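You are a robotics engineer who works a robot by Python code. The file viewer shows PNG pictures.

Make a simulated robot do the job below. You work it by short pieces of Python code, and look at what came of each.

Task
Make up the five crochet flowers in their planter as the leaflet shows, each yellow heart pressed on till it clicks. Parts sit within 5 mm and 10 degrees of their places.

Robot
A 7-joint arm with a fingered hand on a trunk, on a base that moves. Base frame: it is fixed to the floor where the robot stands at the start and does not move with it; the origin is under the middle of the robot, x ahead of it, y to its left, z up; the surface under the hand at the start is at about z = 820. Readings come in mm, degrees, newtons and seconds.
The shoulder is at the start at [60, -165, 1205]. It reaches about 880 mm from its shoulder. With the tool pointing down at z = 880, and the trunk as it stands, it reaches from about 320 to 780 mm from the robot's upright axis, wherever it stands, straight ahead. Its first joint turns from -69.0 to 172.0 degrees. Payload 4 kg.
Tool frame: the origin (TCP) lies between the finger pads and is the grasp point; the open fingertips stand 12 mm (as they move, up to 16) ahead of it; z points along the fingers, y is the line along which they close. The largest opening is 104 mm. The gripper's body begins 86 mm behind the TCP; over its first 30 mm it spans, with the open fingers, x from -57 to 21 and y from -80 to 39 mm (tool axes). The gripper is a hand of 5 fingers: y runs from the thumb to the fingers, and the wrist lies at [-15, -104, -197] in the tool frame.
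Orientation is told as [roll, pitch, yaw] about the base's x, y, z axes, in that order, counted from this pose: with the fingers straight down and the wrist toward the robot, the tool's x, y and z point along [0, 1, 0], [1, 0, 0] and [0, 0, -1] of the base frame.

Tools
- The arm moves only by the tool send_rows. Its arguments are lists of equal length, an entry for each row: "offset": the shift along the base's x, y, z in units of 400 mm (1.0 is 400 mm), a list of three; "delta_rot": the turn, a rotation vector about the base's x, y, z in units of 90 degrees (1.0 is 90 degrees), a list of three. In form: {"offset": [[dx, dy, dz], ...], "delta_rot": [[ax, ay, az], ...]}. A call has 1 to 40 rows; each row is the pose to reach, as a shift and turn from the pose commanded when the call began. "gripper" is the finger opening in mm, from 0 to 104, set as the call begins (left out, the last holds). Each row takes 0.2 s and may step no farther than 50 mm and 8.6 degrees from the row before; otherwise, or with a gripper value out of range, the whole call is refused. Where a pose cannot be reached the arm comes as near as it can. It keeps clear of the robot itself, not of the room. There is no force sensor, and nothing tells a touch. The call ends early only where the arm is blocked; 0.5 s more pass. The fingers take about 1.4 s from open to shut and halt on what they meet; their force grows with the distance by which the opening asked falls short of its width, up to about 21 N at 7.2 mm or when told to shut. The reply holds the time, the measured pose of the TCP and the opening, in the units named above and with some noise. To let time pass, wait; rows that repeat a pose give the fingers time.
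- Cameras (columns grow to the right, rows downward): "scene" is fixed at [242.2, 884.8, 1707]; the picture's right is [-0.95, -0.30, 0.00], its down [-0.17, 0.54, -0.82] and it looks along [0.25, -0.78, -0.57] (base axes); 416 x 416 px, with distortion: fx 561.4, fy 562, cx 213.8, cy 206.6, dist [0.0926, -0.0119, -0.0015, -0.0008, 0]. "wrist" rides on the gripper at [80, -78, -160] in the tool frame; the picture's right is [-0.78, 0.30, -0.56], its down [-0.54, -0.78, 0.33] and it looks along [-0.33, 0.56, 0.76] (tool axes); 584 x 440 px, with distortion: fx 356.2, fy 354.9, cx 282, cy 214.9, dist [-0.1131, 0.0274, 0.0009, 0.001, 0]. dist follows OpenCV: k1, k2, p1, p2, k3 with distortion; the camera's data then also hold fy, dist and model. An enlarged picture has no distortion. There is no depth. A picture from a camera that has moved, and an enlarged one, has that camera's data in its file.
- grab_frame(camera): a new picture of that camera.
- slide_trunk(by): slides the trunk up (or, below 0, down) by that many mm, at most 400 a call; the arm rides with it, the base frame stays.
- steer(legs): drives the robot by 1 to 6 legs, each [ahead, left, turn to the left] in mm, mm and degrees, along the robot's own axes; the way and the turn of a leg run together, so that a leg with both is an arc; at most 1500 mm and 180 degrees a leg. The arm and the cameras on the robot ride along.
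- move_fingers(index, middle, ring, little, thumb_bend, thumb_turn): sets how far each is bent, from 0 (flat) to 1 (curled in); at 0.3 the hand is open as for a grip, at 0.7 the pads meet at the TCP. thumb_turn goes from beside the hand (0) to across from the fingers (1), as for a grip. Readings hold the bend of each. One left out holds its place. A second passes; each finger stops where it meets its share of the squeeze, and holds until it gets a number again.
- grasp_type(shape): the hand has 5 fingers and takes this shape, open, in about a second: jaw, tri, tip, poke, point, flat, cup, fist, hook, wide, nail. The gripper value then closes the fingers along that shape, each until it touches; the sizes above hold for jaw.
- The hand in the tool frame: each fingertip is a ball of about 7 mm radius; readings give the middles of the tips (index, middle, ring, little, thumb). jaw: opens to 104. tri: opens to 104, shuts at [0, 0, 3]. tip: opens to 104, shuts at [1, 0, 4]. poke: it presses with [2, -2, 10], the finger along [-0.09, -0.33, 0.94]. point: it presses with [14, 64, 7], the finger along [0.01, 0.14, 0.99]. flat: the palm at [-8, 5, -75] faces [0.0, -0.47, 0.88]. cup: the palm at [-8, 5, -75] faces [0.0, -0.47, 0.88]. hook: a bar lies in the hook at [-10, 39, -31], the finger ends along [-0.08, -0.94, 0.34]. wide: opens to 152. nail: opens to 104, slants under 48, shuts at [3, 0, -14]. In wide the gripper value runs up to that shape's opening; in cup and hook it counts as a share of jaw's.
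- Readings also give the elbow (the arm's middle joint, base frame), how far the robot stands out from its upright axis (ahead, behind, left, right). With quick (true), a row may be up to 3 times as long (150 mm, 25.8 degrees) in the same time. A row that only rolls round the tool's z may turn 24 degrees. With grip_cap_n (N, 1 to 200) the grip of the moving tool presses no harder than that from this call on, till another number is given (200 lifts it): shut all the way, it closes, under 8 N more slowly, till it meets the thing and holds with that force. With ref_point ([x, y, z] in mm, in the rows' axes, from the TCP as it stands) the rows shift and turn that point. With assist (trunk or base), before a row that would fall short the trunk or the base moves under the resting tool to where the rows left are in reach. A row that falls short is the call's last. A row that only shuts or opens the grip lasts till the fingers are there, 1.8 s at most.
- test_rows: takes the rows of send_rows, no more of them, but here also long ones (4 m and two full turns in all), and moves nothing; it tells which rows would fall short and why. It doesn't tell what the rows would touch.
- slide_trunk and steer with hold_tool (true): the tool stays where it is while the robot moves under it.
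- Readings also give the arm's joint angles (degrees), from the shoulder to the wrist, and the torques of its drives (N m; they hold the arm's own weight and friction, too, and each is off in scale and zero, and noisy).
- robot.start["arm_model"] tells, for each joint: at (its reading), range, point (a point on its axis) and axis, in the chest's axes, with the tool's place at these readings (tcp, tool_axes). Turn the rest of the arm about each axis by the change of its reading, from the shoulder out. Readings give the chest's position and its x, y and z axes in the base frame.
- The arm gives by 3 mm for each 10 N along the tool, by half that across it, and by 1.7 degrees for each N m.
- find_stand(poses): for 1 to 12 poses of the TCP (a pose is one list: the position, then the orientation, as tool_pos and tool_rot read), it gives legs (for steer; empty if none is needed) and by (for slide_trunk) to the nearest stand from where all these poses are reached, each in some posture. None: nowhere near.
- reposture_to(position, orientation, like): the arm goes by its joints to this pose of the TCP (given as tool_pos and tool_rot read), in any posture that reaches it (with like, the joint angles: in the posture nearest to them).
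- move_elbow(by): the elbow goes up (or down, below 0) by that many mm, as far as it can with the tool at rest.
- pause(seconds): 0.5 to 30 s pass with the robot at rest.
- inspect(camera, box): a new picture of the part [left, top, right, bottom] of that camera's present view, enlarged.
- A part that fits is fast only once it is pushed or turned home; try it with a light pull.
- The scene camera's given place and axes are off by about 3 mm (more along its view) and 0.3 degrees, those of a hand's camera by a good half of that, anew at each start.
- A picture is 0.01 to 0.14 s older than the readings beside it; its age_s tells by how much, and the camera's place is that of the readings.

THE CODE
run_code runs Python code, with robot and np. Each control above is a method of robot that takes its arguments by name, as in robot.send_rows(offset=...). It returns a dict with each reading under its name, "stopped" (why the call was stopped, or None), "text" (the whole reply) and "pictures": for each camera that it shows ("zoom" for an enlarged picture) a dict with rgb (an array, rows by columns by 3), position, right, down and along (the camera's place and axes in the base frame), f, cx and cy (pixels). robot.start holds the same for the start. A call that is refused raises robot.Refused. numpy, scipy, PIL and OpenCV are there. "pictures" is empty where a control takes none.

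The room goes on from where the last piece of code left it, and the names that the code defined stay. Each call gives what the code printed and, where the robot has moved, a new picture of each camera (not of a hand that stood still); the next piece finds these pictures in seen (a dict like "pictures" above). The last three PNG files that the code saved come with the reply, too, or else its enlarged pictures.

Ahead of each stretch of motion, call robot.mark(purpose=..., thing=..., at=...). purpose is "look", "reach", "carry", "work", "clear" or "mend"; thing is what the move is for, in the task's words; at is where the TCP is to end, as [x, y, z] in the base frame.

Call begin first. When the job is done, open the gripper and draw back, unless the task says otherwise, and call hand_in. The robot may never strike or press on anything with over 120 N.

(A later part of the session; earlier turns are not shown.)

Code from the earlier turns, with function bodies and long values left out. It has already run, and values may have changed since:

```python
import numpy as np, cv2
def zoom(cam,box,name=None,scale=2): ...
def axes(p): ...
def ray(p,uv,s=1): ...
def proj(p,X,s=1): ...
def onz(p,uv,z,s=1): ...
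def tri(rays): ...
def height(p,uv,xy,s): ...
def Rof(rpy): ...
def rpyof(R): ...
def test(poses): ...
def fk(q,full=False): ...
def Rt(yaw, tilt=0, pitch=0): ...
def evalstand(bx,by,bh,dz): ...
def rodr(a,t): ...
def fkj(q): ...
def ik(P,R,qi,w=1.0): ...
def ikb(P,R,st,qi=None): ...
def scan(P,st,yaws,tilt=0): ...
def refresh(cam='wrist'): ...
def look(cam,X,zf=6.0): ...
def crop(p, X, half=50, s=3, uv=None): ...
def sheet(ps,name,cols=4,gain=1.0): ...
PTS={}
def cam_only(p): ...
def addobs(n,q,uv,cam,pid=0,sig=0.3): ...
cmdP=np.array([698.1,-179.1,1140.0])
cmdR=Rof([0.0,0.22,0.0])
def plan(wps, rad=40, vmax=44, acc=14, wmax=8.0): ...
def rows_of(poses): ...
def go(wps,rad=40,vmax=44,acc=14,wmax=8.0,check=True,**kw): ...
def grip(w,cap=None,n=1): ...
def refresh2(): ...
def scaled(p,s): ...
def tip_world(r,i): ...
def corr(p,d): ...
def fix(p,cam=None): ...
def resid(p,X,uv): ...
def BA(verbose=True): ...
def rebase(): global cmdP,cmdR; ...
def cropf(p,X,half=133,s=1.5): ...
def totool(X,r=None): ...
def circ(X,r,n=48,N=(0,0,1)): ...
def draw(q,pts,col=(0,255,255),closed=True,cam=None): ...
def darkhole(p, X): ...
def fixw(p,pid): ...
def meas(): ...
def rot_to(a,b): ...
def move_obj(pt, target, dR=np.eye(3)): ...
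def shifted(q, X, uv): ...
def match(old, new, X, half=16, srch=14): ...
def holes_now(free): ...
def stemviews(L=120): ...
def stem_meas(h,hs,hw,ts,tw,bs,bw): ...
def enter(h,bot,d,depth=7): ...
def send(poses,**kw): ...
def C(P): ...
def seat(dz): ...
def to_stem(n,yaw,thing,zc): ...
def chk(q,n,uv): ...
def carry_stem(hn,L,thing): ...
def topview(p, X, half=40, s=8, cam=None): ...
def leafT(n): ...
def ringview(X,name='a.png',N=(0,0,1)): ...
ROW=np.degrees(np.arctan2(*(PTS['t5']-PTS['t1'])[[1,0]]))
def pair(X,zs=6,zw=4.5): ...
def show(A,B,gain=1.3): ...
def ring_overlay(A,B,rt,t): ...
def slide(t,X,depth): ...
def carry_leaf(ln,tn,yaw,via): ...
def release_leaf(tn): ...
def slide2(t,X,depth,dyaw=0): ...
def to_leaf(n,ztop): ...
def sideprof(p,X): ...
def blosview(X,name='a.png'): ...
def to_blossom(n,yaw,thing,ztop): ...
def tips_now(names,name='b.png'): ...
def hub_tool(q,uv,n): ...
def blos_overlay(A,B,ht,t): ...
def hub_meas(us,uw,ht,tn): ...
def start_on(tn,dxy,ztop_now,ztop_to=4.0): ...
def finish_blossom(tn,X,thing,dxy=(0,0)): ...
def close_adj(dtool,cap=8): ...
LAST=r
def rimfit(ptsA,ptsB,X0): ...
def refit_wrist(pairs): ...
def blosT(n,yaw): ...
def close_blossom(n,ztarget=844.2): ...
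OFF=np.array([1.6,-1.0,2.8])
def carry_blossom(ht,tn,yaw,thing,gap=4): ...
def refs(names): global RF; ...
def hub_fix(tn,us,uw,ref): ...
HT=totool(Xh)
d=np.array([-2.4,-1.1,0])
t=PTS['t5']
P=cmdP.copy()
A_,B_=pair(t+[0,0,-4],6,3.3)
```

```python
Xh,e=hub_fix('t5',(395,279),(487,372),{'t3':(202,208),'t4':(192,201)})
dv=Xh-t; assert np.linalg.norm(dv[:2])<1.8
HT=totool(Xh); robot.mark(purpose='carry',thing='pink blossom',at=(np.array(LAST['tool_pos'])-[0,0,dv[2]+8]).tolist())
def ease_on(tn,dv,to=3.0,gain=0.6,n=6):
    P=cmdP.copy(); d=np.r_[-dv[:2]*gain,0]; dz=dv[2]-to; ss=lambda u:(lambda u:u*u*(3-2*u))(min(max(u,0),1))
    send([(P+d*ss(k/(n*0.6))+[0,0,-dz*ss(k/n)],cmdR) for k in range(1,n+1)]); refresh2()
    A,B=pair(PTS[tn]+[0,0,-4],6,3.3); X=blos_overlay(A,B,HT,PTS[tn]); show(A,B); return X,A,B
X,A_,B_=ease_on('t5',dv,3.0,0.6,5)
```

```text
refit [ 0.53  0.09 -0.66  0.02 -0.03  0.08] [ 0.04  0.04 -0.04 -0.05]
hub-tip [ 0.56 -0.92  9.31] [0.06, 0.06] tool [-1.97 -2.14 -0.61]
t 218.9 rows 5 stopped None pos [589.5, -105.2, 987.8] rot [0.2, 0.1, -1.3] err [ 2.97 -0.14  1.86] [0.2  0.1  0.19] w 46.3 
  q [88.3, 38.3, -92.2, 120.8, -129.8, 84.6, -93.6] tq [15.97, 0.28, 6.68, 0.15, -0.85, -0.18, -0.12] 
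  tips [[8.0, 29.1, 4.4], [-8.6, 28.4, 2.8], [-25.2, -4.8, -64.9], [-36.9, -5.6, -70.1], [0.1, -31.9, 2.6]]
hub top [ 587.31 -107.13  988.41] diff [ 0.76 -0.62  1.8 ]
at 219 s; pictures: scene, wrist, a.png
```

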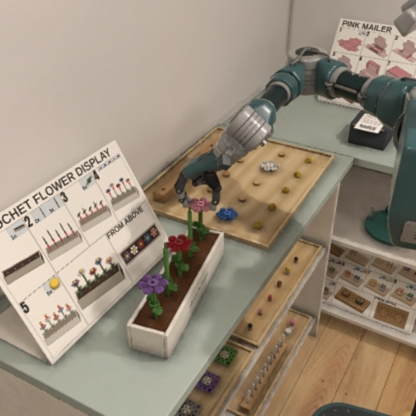

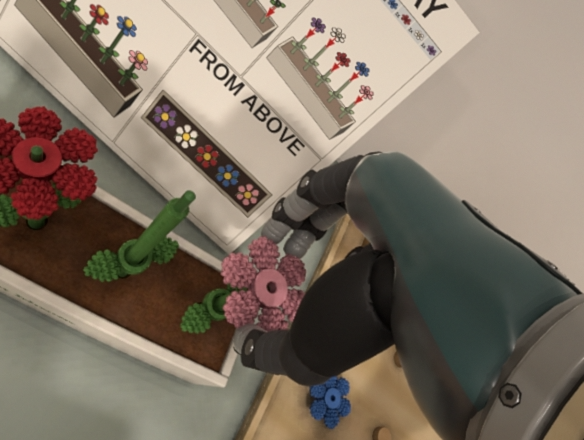

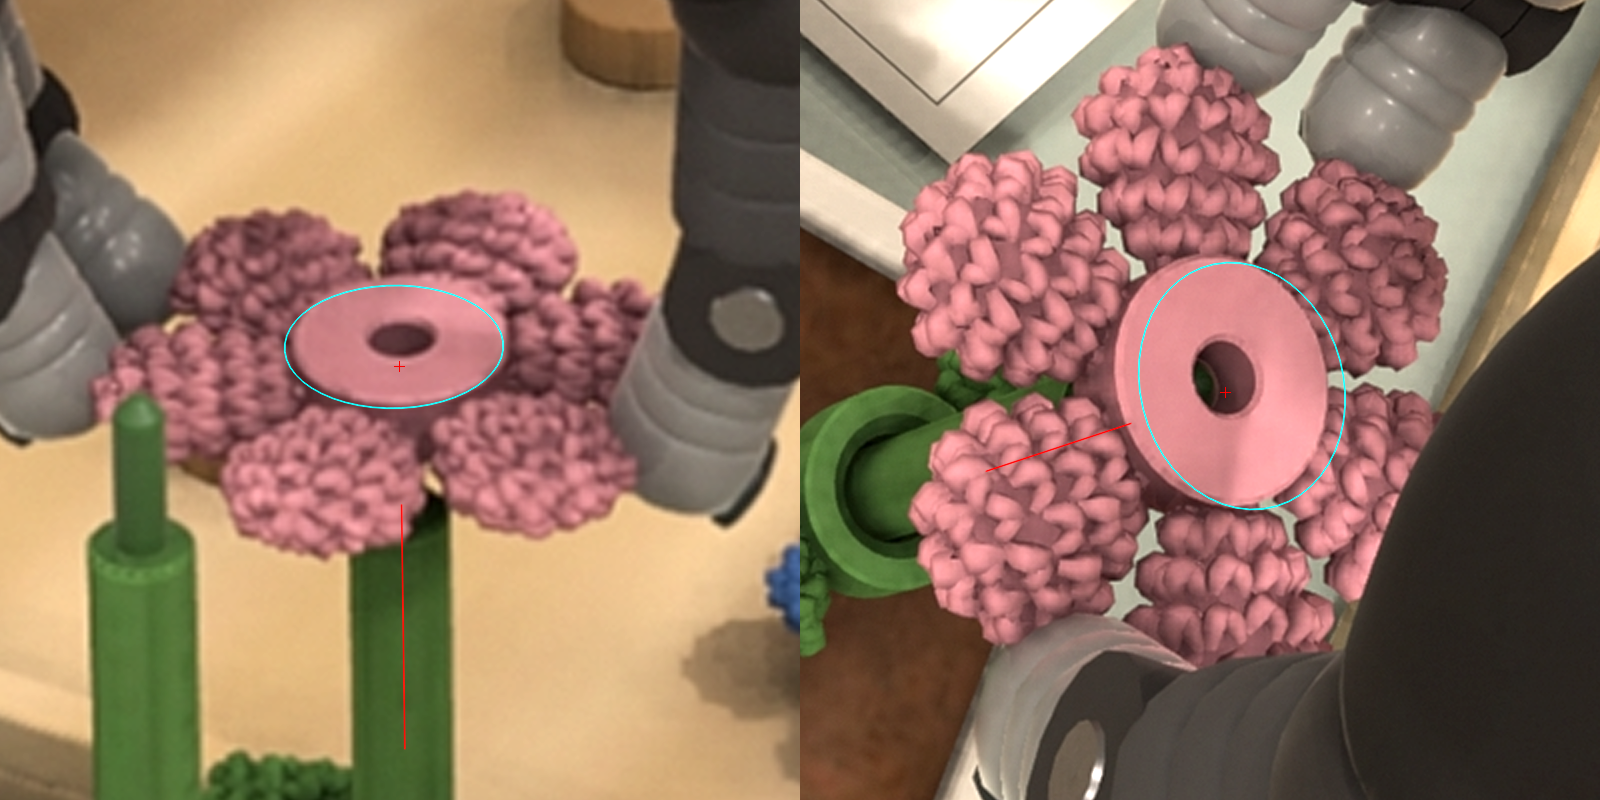

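```python
finish_blossom('t5',t+[0,0,2.6],'pink blossom',(0,0))
import shutil; shutil.copy('a.png','b.png')
OFF=np.array([1.5,-1.0,2.2])
for yaw in (-10.6,-70.6):
    wps,rad=to_blossom('b4',yaw,'white blossom',1015); poses=plan(wps,rad)
    tx=robot.test_rows(**rows_of(poses))['text']; print(yaw,len(poses),tx[:200])
    if tx.startswith('every'): break
send(poses,gripper=74); refresh2(); q=blosview(PTS['b4'])
```

```text
t 219.8 rows 3 stopped None pos [587.1, -105.6, 977.7] rot [0.1, 0.1, -1.3] err [ 0.57 -0.54  2.66] [0.1  0.1  0.19] w 46.3 
  q [87.2, 38.5, -93.0, 120.9, -131.4, 83.9, -93.1] tq [16.65, 1.07, 6.65, 0.11, -0.92, -0.21, -0.08] 
  tips [[8.0, 29.1, 4.4], [-8.6, 28.4, 2.8], [-25.2, -4.8, -64.9], [-36.9, -5.6, -70.1], [0.1, -31.9, 2.6]]
t 221.5 rows 1 stopped None pos [587.4, -105.6, 978.0] rot [0.2, 0.1, -1.3] err [ 0.87 -0.54  2.96] [0.2  0.1  0.19] w 69.5 
  q [87.2, 38.5, -93.0, 120.8, -131.3, 83.9, -93.1] tq [16.6, 0.53, 6.22, 0.4, -0.81, -0.09, -0.01] 
  tips [[9.2, 42.1, 4.4], [-9.3, 41.8, 3.7], [-24.7, -7.1, -55.9], [-36.1, -8.8, -61.5], [-0.4, -43.4, 3.4]]
-10.6 16 every row is in reach
fingertips at the last pose, as now bent (base frame): [[569.0, -565.0, 841.0], [565.0, -583.0, 841.0], [514.0, -590.0, 901.0], [511.0, -600.0, 907.0], [483.0, -559.0, 842.0]]
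t 225.2 rows 16 stopped None pos [525.0, -565.6, 845.4] rot [0.0, 0.2, -10.4] err [ 1.09 -0.02  3.3 ] [0.04 0.2  0.2 ] w 73.7 
  q [70.4, 93.2, -99.8, 100.1, -118.9, 27.7, -143.3] tq [6.53, 6.17, 6.44, 0.47, -0.34, -0.75, -0.01] 
  tips [[9.1, 44.0, 4.1], [-9.5, 43.1, 4.1], [-24.0, -7.8, -54.3], [-37.4, -7.9, -62.2], [0.1, -45.3, 3.0]]
hub in tool [-0.88 -2.92 -0.61]
at 225 s; pictures: scene, wrist, b.png, a.png
```

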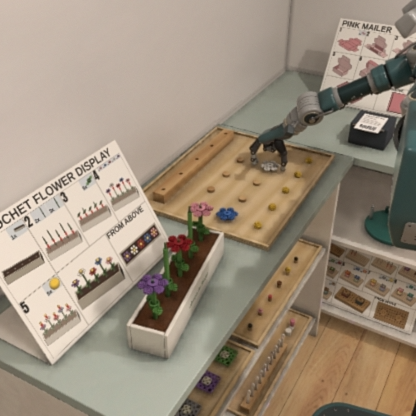

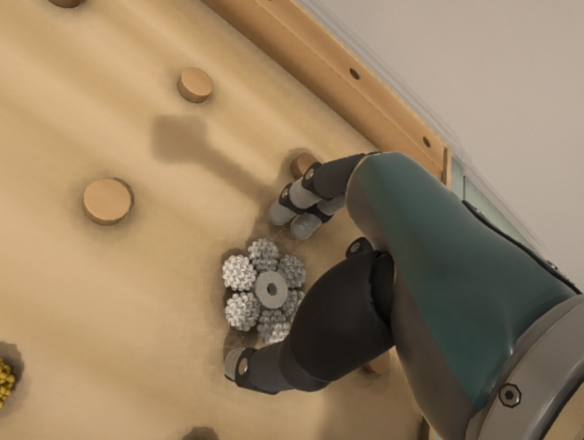

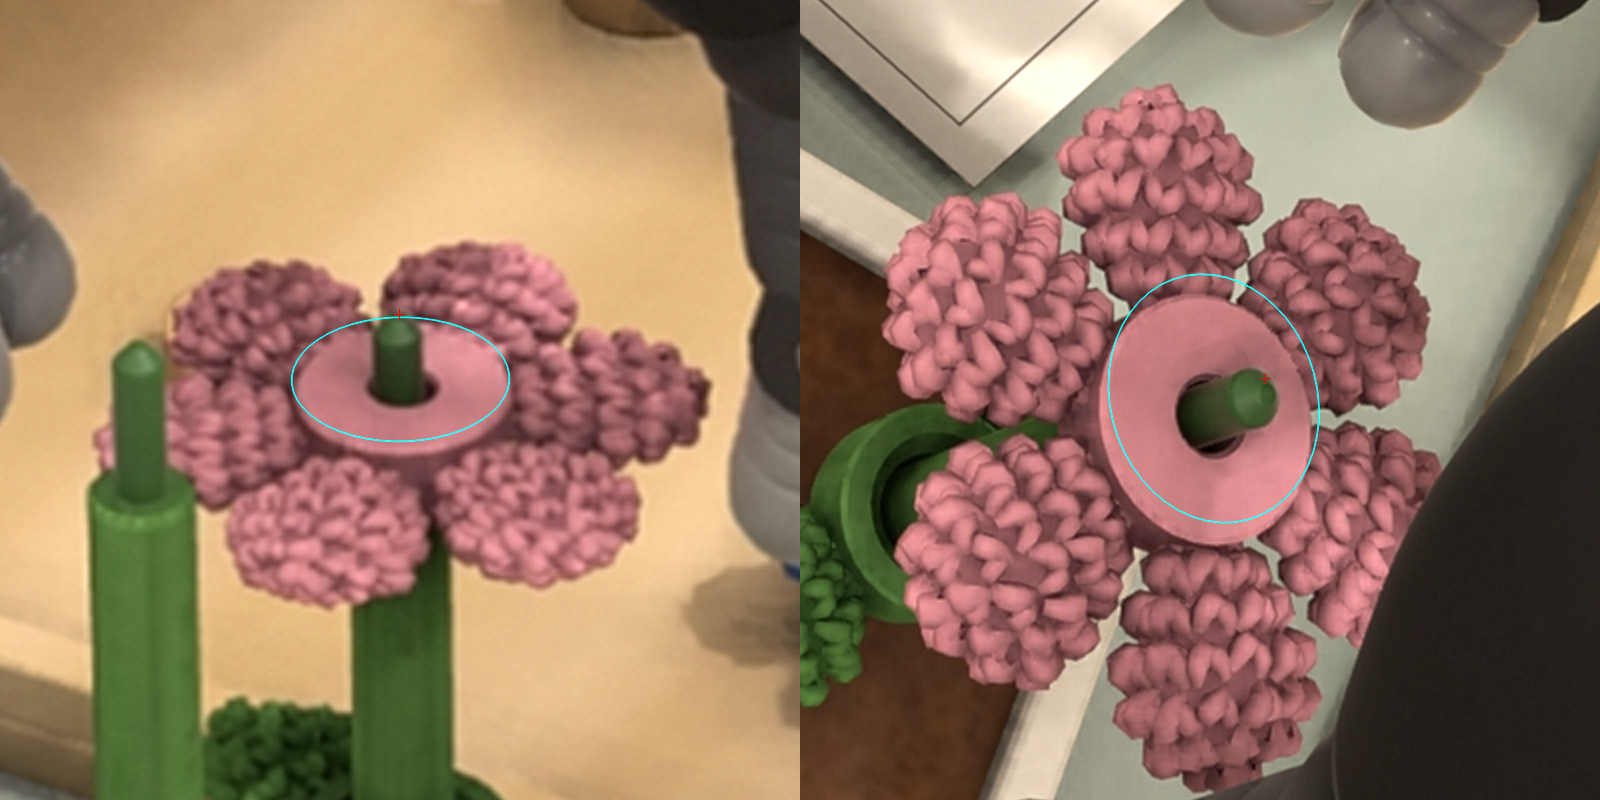

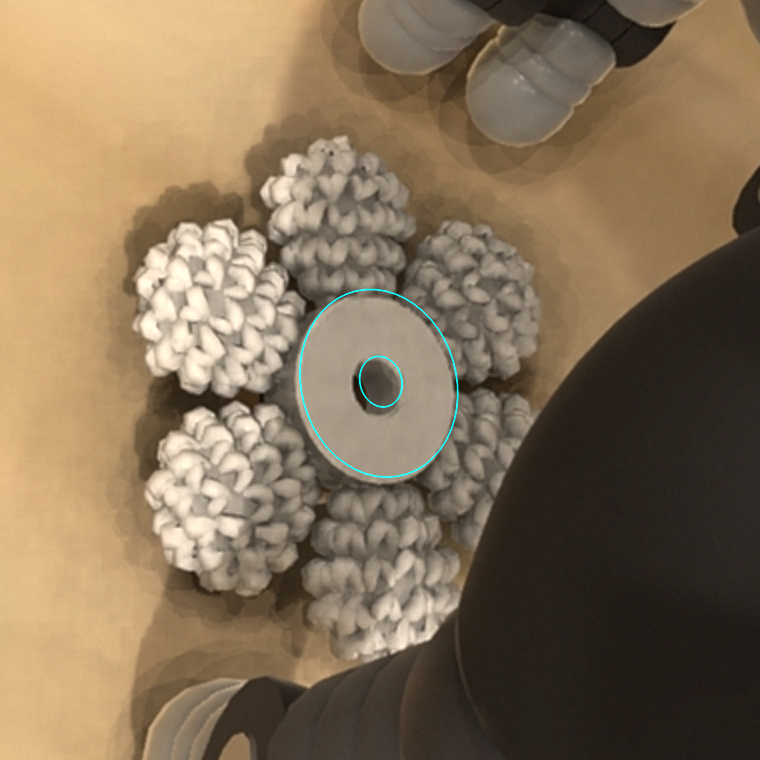

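```python
q=close_blossom('b4')
```

```text
t 225.6 rows 1 stopped None pos [526.3, -565.9, 844.1] rot [0.0, 0.2, -10.5] err [ 2.39 -0.32  3.2 ] [0.04 0.2  0.1 ] w 73.7 
  q [70.4, 93.1, -99.9, 99.9, -118.9, 27.6, -143.3] tq [6.5, 5.21, 6.59, 0.05, -0.23, -0.7, -0.08] 
  tips [[9.1, 44.0, 4.1], [-9.5, 43.1, 4.1], [-24.0, -7.8, -54.3], [-37.4, -7.9, -62.2], [0.1, -45.3, 3.0]]
t 227.1 rows 1 stopped None pos [526.2, -565.9, 844.2] rot [0.0, 0.1, -10.5] err [ 2.29 -0.32  3.3 ] [0.02 0.1  0.1 ] w 46.3 
  q [70.4, 93.1, -99.9, 99.9, -118.9, 27.6, -143.3] tq [7.37, 6.13, 6.9, 0.22, -0.22, -0.65, -0.07] 
  tips [[8.9, 30.0, 4.0], [-9.5, 28.9, 4.3], [-25.0, -7.2, -56.9], [-36.5, -8.6, -62.9], [-0.4, -32.7, 3.5]]
[[8.7, 28.5, 3.8], [-9.5, 28.9, 4.3], [-24.7, -7.4, -61.8], [-36.0, -7.4, -67.6], [-0.1, -32.0, 2.8]] 46.0 [526.2, -565.9, 844.2]
hub in tool [-0.81 -4.15 -1.82]
at 228 s; pictures: scene, wrist, a.png
```

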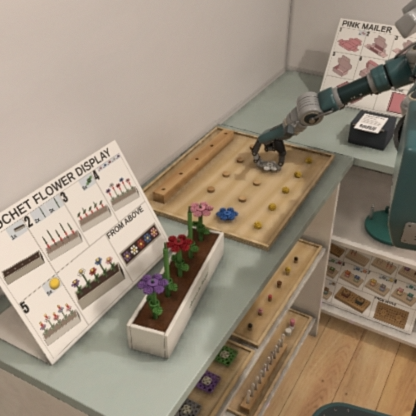

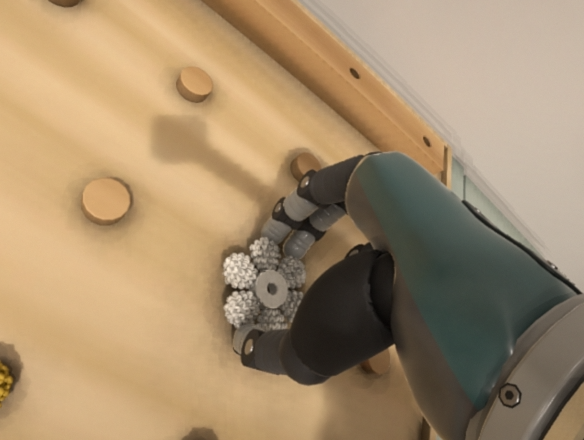

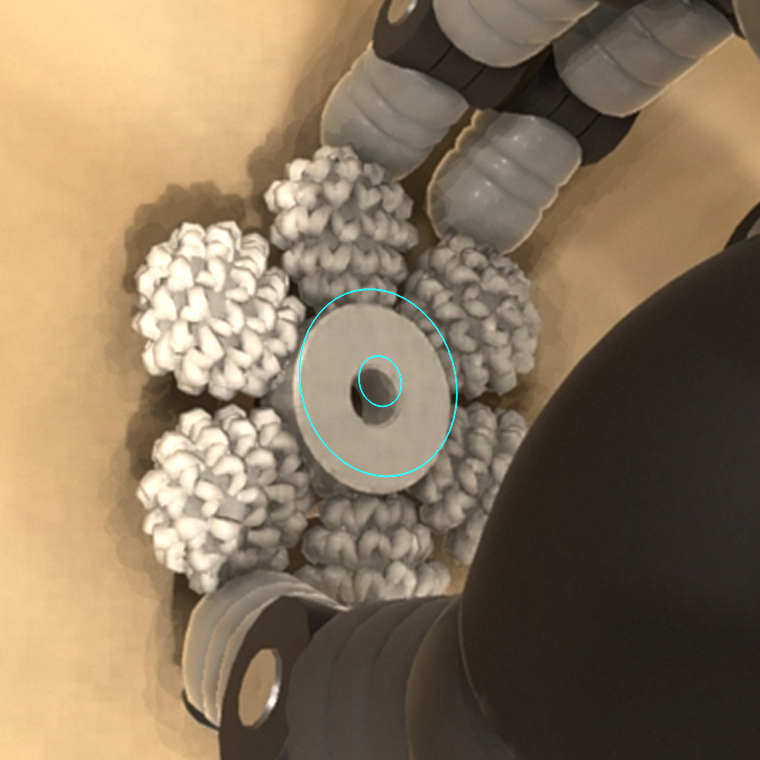

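```python
HT=hub_tool(q,(376,397),'b4'); HT=HT+(np.array([81,-78,-160.])-HT)*(-0.005); print(HT)
OFF=np.array([1.5,-0.8,2.8])
X,A_,B_=carry_blossom(HT,'t2',ROW+90,'white blossom'); refs(['t1','t3','t4'])
```

```text
hub in tool [-1.03 -6.09 -1.81]
[-1.44 -5.73 -1.02]
t 233.2 rows 21 stopped None pos [596.5, 92.5, 1039.0] rot [0.0, -0.1, -1.2] err [ 0.29 -0.56  4.25] [-0.   -0.1   0.29] w 44.9 
  q [91.7, 4.1, -87.0, 96.4, -125.2, 94.6, -89.0] tq [18.14, 0.87, 6.88, 0.09, -0.88, -0.01, 0.0] 
  tips [[9.3, 29.9, 4.1], [-9.5, 28.9, 4.3], [-24.7, -5.1, -65.8], [-37.0, -5.2, -70.3], [-0.1, -32.0, 2.8]]
hub top [ 590.74   91.18 1040.01] diff [-1.2   0.21 13.44]
['t1', 't3', 't4']
at 233 s; pictures: scene, wrist, a.png, b.png
```

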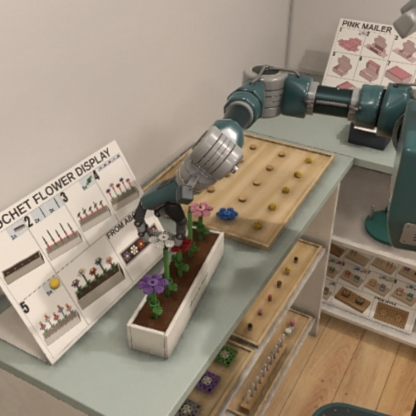

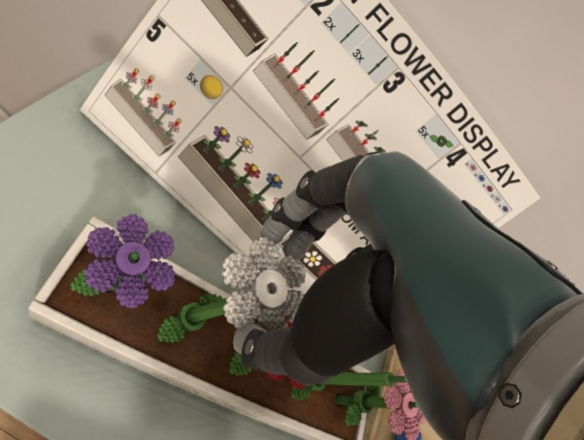

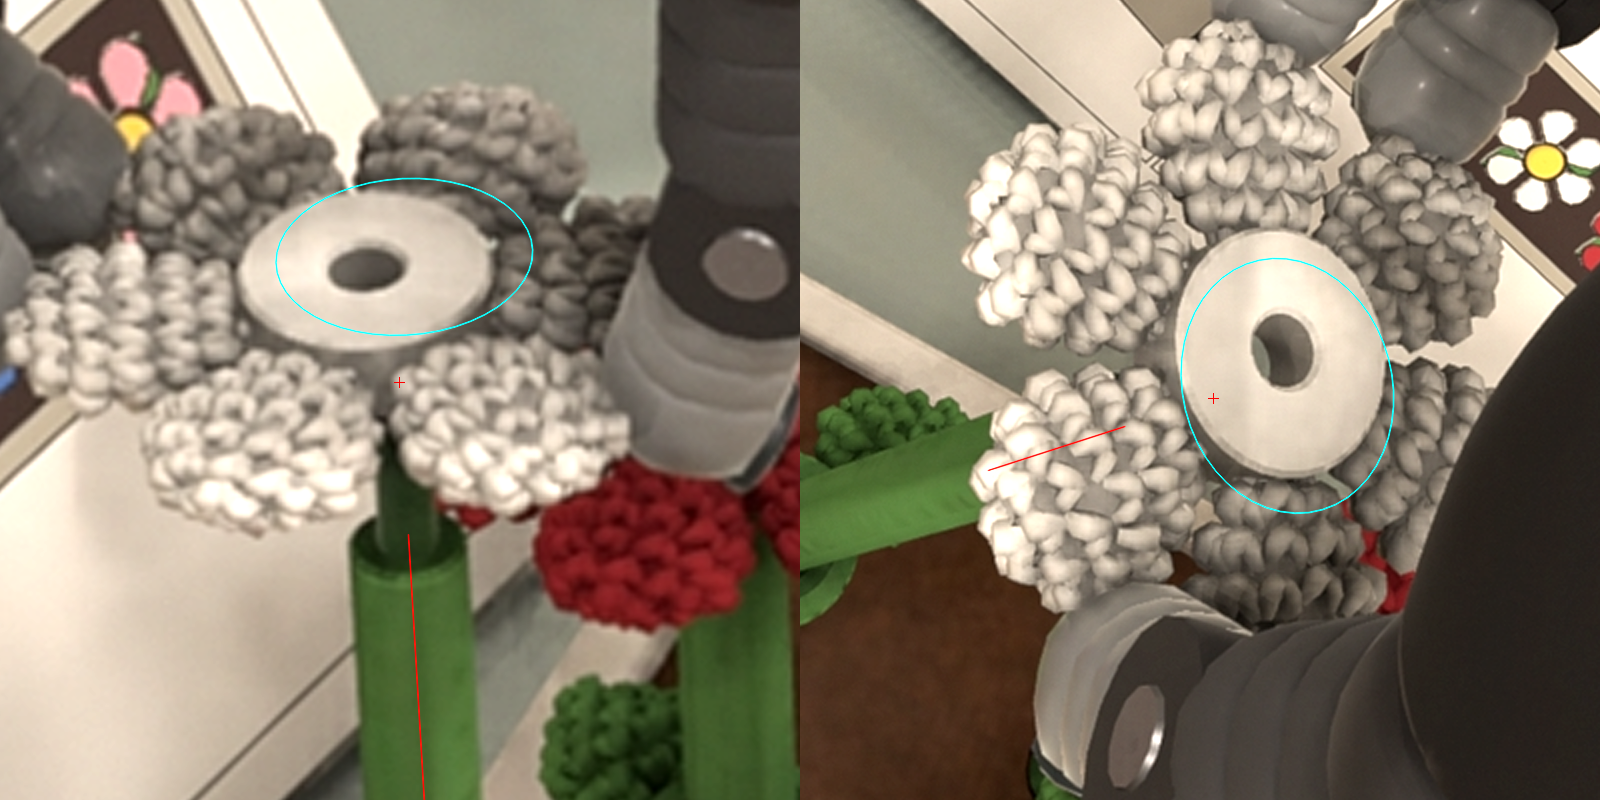

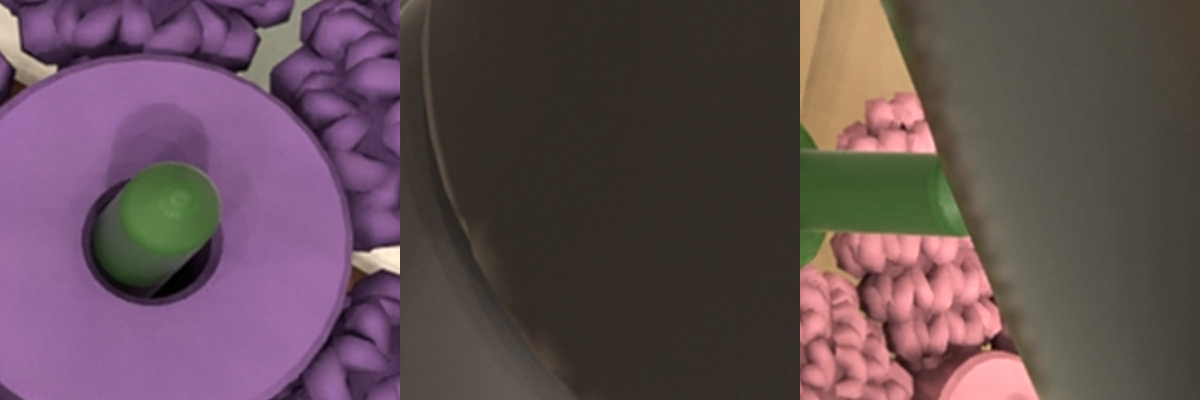

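```python
Xh,e=hub_fix('t2',(367,269),(485,350),{'t1':(178,199),'t4':(188,195)})
t=PTS['t2']; dv=Xh-t; HT=totool(Xh)
```

```text
refit [ 0.58  0.16  0.41 -0.04  0.11  0.08] [-0.03  0.01  0.01 -0.01]
hub-tip [ 2.78 -1.07 10.23] [0.09, 0.09] tool [-2.64 -1.72  2.19]
at 233 s; pictures: none, as the robot has not moved
```

```python
X,A_,B_=ease_on('t2',dv,8.8,0.8,4); refs(['t1','t4'])
```

```text
t 234.3 rows 4 stopped None pos [595.1, 92.2, 1034.4] rot [0.0, -0.1, -1.2] err [ 1.11 -1.72  1.08] [-0.   -0.1   0.29] w 44.9 
  q [91.6, 4.0, -87.2, 96.6, -125.4, 94.6, -88.6] tq [18.46, 0.6, 6.95, -0.14, -0.88, -0.05, -0.01] 
  tips [[9.3, 29.9, 4.1], [-9.5, 28.9, 4.3], [-24.7, -5.1, -65.8], [-37.0, -5.2, -70.3], [-0.1, -32.0, 2.8]]
hub top [ 593.32   89.6  1032.21] diff [ 1.38 -1.37  5.63]
['t1', 't4']
at 234 s; pictures: scene, wrist, a.png, b.png
```

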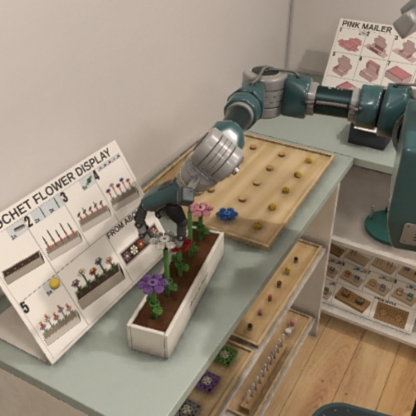

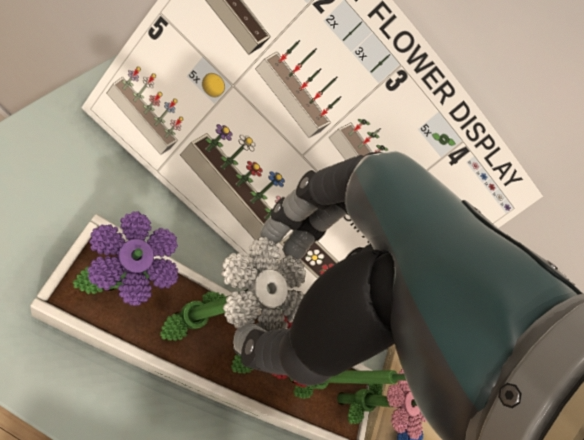

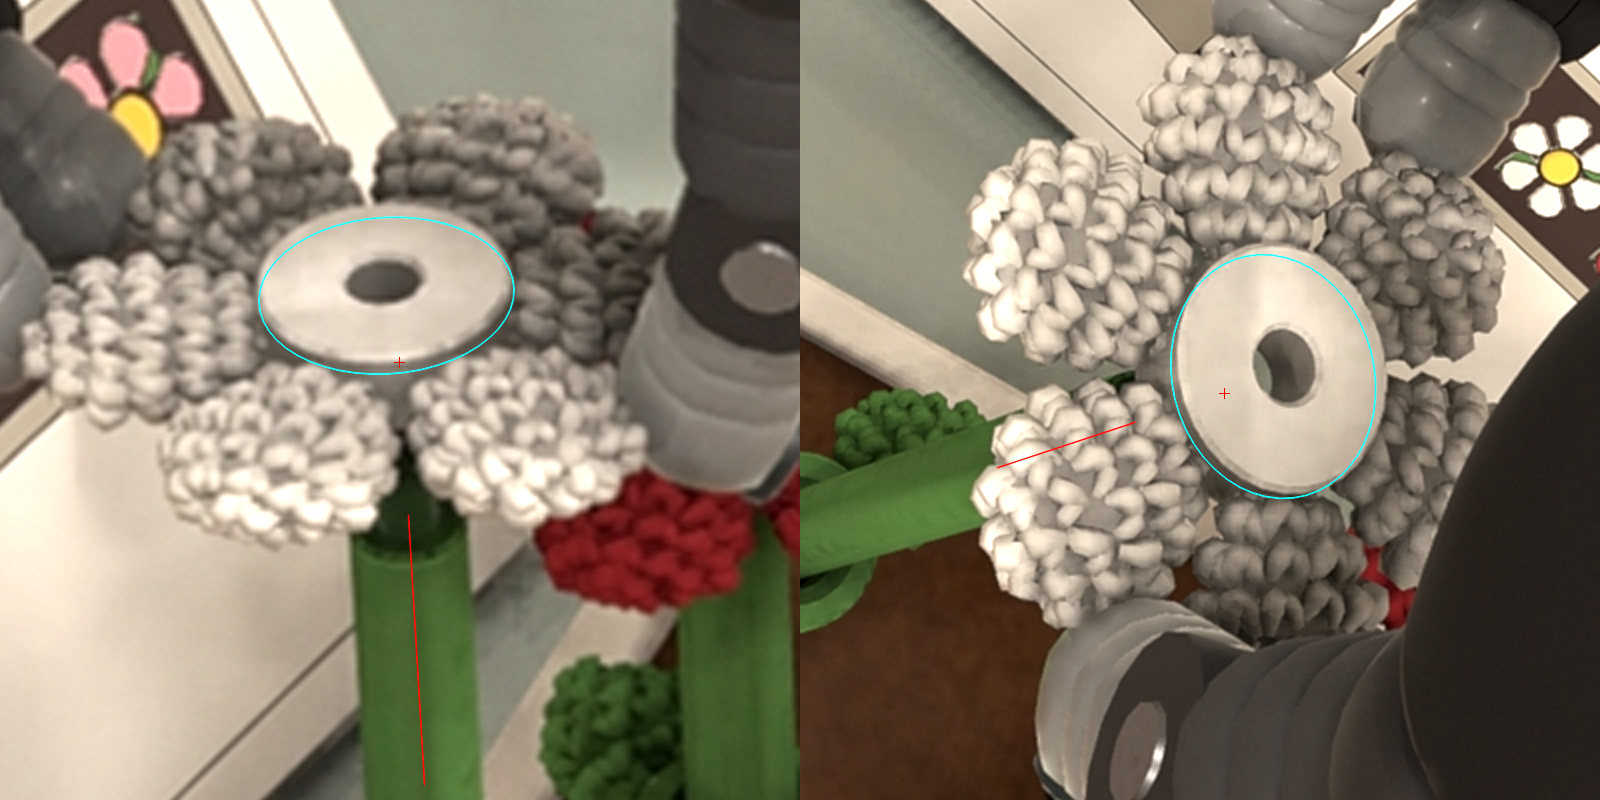

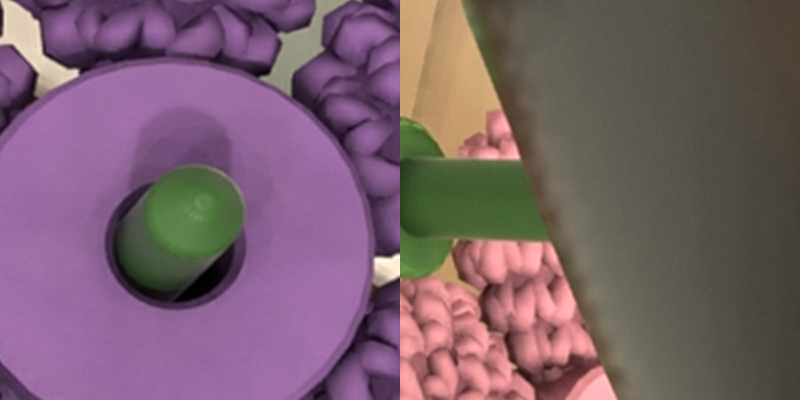

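```python
Xh,e=hub_fix('t2',(385,281),(486,367),{'t1':(201,201)})
dv=Xh-t; HT=totool(Xh)
```

```text
refit [ 0.01 -0.    0.    0.    0.   -0.  ] [-0.  0.]
hub-tip [ 1.58 -1.4   7.06] [0.17, 0.17] tool [-2.66 -1.52  0.76]
at 234 s; pictures: none, as the robot has not moved
```

```python
X,A_,B_=ease_on('t2',np.array([1.1,-0.7,8.0]),2.5,0.9,4)
```

```text
t 235.4 rows 4 stopped None pos [594.8, 94.5, 1030.3] rot [0.0, -0.1, -1.2] err [ 1.8  -0.05  2.48] [-0.   -0.1   0.29] w 44.9 
  q [91.2, 3.8, -87.7, 96.5, -125.8, 94.3, -88.3] tq [18.15, 0.2, 6.51, 0.01, -0.91, 0.03, 0.0] 
  tips [[9.3, 29.9, 4.1], [-9.5, 28.9, 4.3], [-24.7, -5.1, -65.8], [-37.0, -5.2, -70.3], [-0.1, -32.0, 2.8]]
hub top [ 593.23   91.87 1029.54] diff [1.28 0.9  2.96]
at 235 s; pictures: scene, wrist, a.png
```

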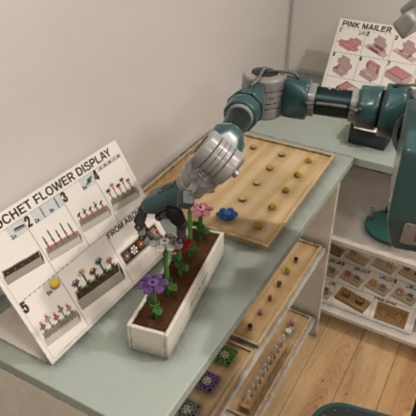

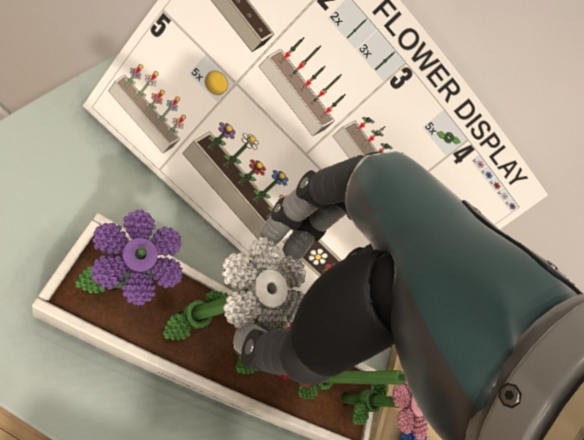

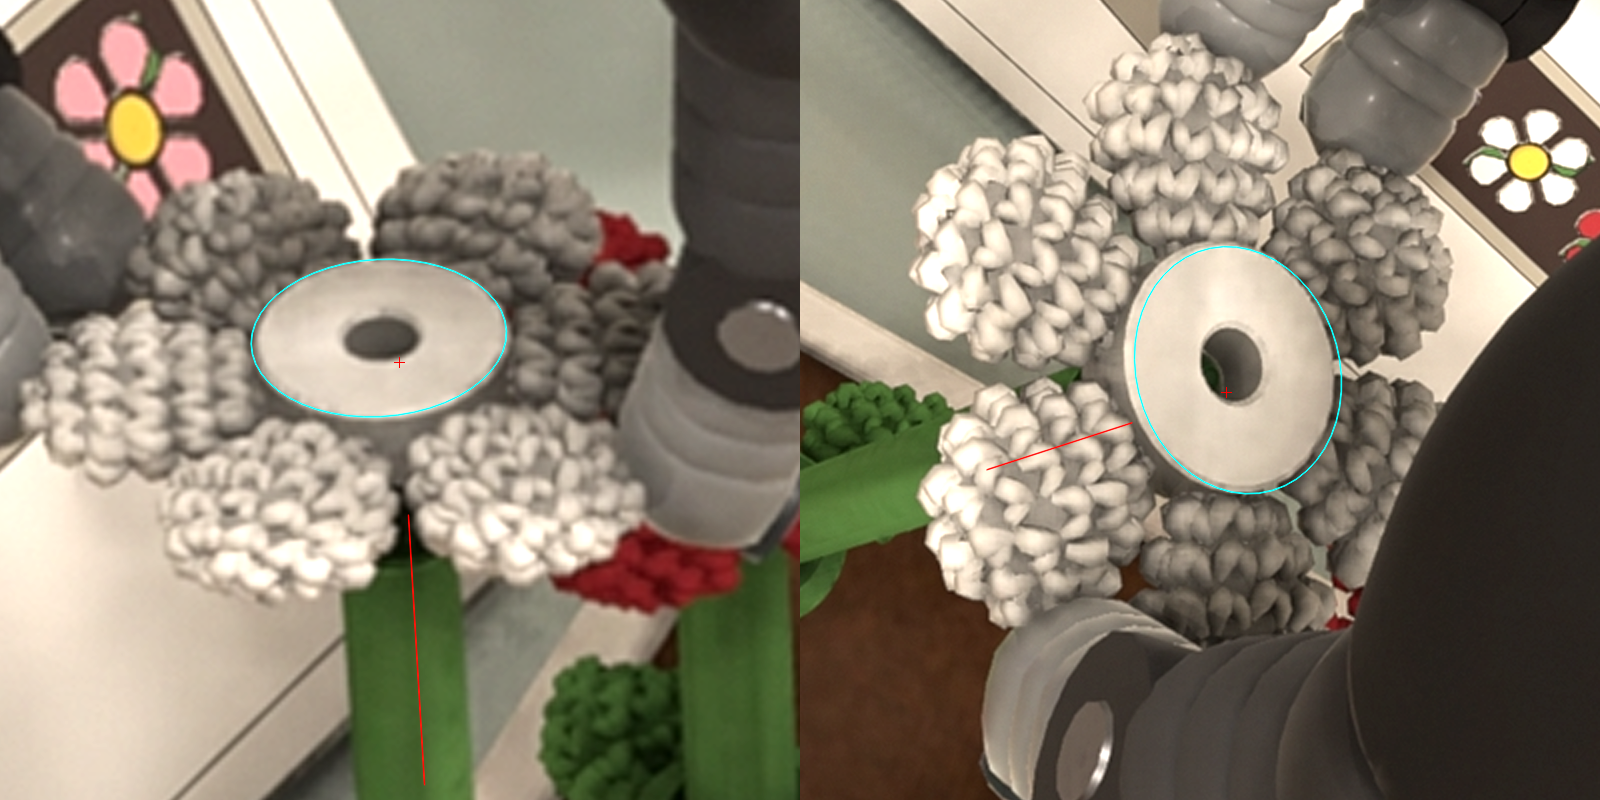

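```python
finish_blossom('t2',t+[0,0,3.0],'white blossom',(-0.7,-0.4))
shutil.copy('a.png','b.png')
OFF=np.array([1.5,-1.0,2.4])
wps,rad=to_blossom('b1',-10.6,'blue blossom',1058)
go(wps,rad,gripper=74); refresh2(); q=blosview(PTS['b1'])
```

```text
t 236.5 rows 3 stopped None pos [593.1, 91.9, 1018.3] rot [0.0, -0.1, -1.2] err [ 0.8  -2.25  1.78] [-0.   -0.1   0.29] w 44.9 
  q [90.2, 4.1, -88.8, 97.0, -126.8, 93.6, -87.5] tq [18.22, -0.07, 6.43, 0.34, -0.88, 0.01, 0.0] 
  tips [[9.3, 29.9, 4.1], [-9.5, 28.9, 4.3], [-24.7, -5.1, -65.8], [-37.0, -5.2, -70.3], [-0.1, -32.0, 2.8]]
t 238.0 rows 1 stopped None pos [593.0, 92.0, 1018.3] rot [0.0, -0.1, -1.2] err [ 0.7  -2.15  1.78] [-0.   -0.1   0.29] w 71.1 
  q [90.2, 4.0, -88.7, 97.0, -126.8, 93.6, -87.5] tq [18.87, 0.55, 7.01, 0.04, -0.82, 0.01, -0.06] 
  tips [[8.9, 42.5, 4.0], [-9.0, 42.1, 4.8], [-24.8, -6.4, -55.5], [-37.4, -7.3, -63.0], [-0.1, -42.9, 2.8]]
t 241.7 rows 16 stopped None pos [579.2, -287.8, 844.6] rot [0.0, 0.1, -10.4] err [ 3.18 -2.32  2.7 ] [0.02 0.1  0.2 ] w 74.8 
  q [67.1, 63.7, -94.2, 118.7, -150.1, 64.4, -96.9] tq [13.23, 4.48, 6.15, 2.26, -0.79, -0.01, -0.01] 
  tips [[8.5, 43.1, 4.1], [-9.3, 44.4, 3.6], [-24.5, -6.9, -54.7], [-35.4, -7.4, -62.0], [-0.1, -44.9, 2.7]]
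hub in tool [ 1.01 -5.39 -1.41]
at 242 s; pictures: scene, wrist, b.png, a.png
```

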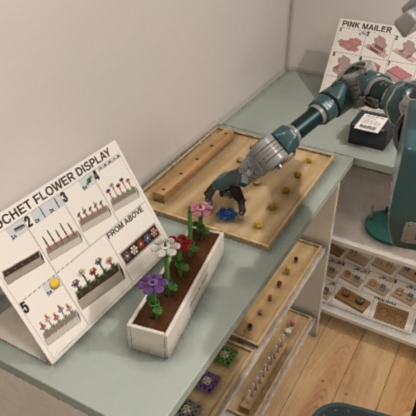

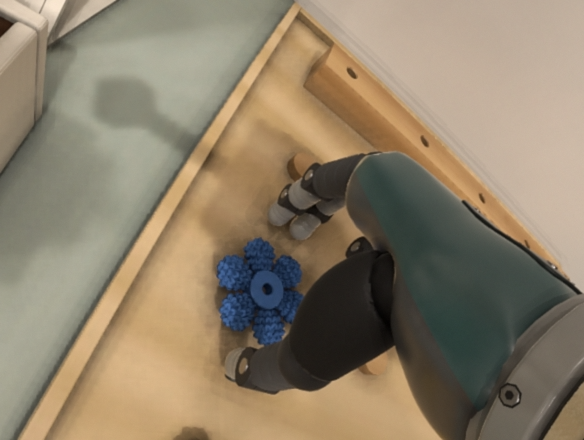

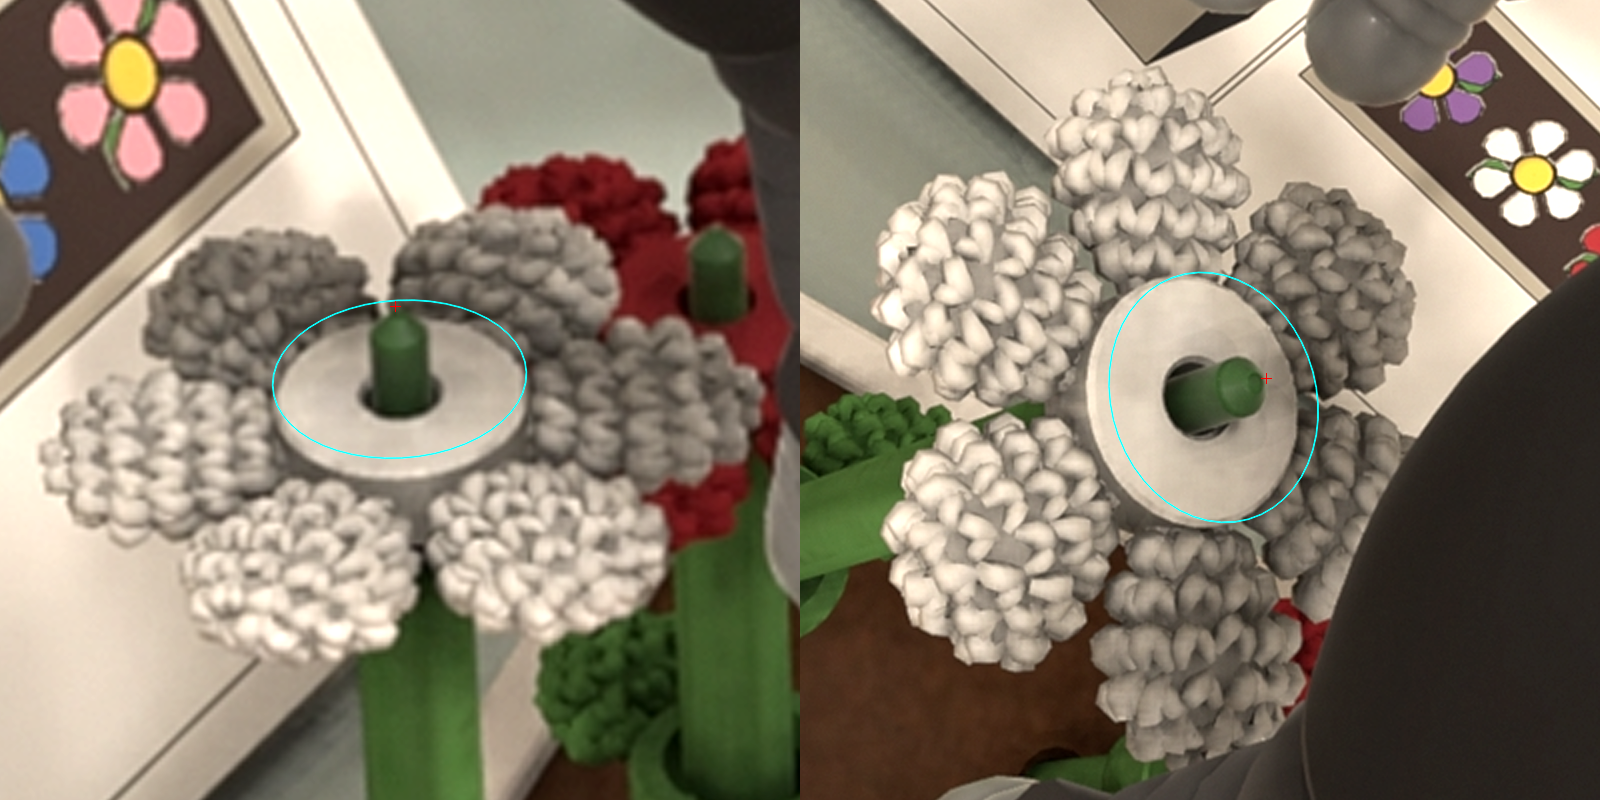

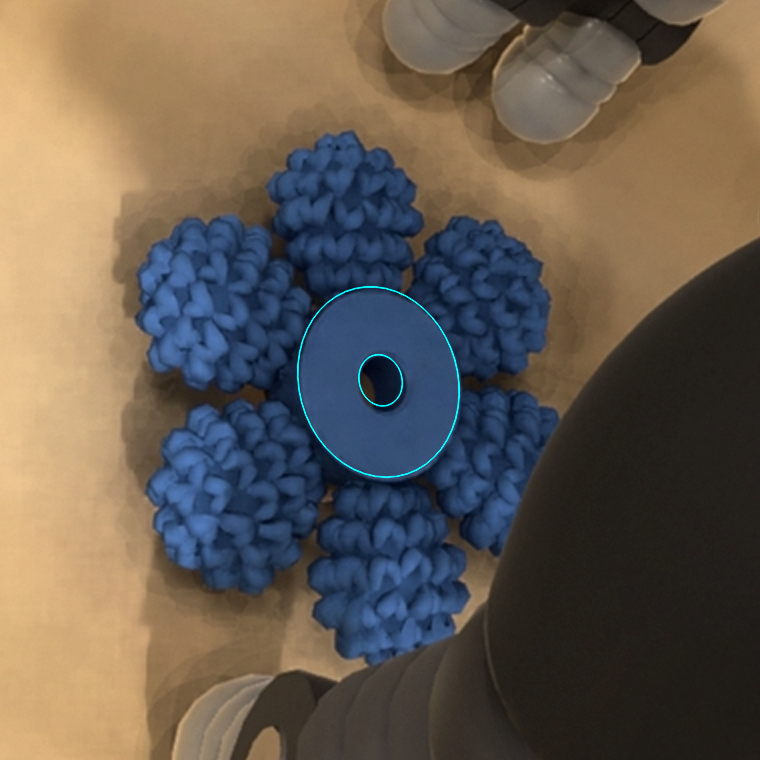

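```python
q=close_blossom('b1')
```

```text
t 243.2 rows 1 stopped None pos [579.4, -287.9, 845.0] rot [0.0, 0.0, -10.4] err [ 3.38 -2.42  3.1 ] [0.  0.  0.2] w 47.2 
  q [67.1, 63.7, -94.1, 118.7, -150.0, 64.4, -96.9] tq [12.84, 3.94, 6.01, 2.15, -0.71, -0.11, -0.03] 
  tips [[9.5, 27.2, 5.2], [-9.1, 29.7, 4.7], [-24.5, -6.9, -54.7], [-35.4, -7.4, -62.0], [-0.2, -35.3, 2.8]]
[[8.7, 26.5, 3.9], [-7.9, 27.8, 4.8], [-25.1, -7.1, -58.7], [-36.0, -8.3, -64.9], [-0.4, -34.3, 2.8]] 45.0 [579.3, -287.9, 844.9]
hub in tool [ 1.09 -5.51 -1.11]
at 244 s; pictures: scene, wrist, a.png
```

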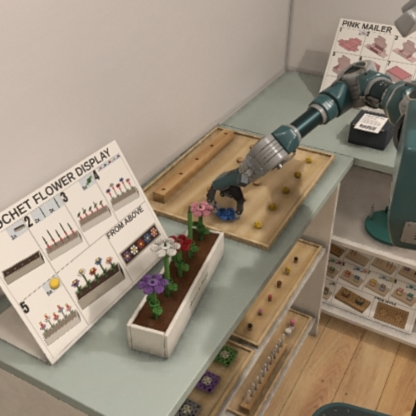

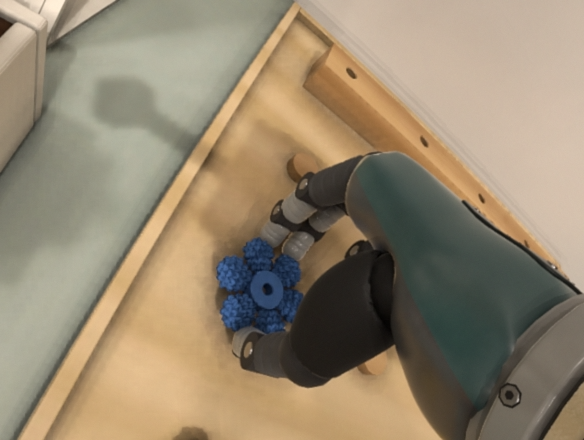

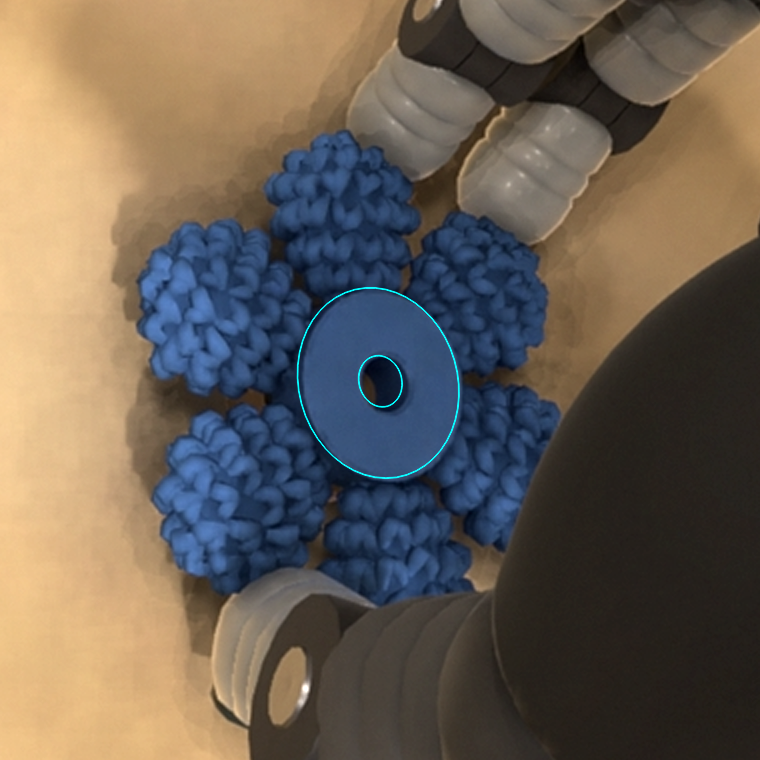

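```python
HT=hub_tool(q,(384,385),'b1'); HT=HT+(np.array([81,-78,-160.])-HT)*(-0.006)+[0,0.6,0]; print(HT)
OFF=np.array([1.5,-0.8,2.4])
X,A_,B_=carry_blossom(HT,'t4',ROW+90,'blue blossom',gap=3); refs(['t2','t3'])
```

```text
hub in tool [ 0.45 -5.71 -1.11]
[-0.03 -4.68 -0.16]
t 246.8 rows 13 stopped None pos [593.2, -39.3, 1037.6] rot [0.1, 0.3, -1.3] err [1.69 0.74 2.6 ] [0.11 0.3  0.19] w 44.8 
  q [91.1, 26.6, -85.6, 114.4, -123.9, 92.7, -93.2] tq [17.33, 0.84, 6.48, 0.0, -0.91, -0.17, 0.0] 
  tips [[8.7, 26.5, 3.9], [-7.9, 27.8, 4.8], [-25.2, -4.1, -65.7], [-36.4, -5.9, -70.9], [0.7, -33.5, 2.9]]
hub top [ 588.52  -39.22 1037.79] diff [ 0.19  1.52 11.22]
['t2', 't3']
at 247 s; pictures: scene, wrist, a.png, b.png
```

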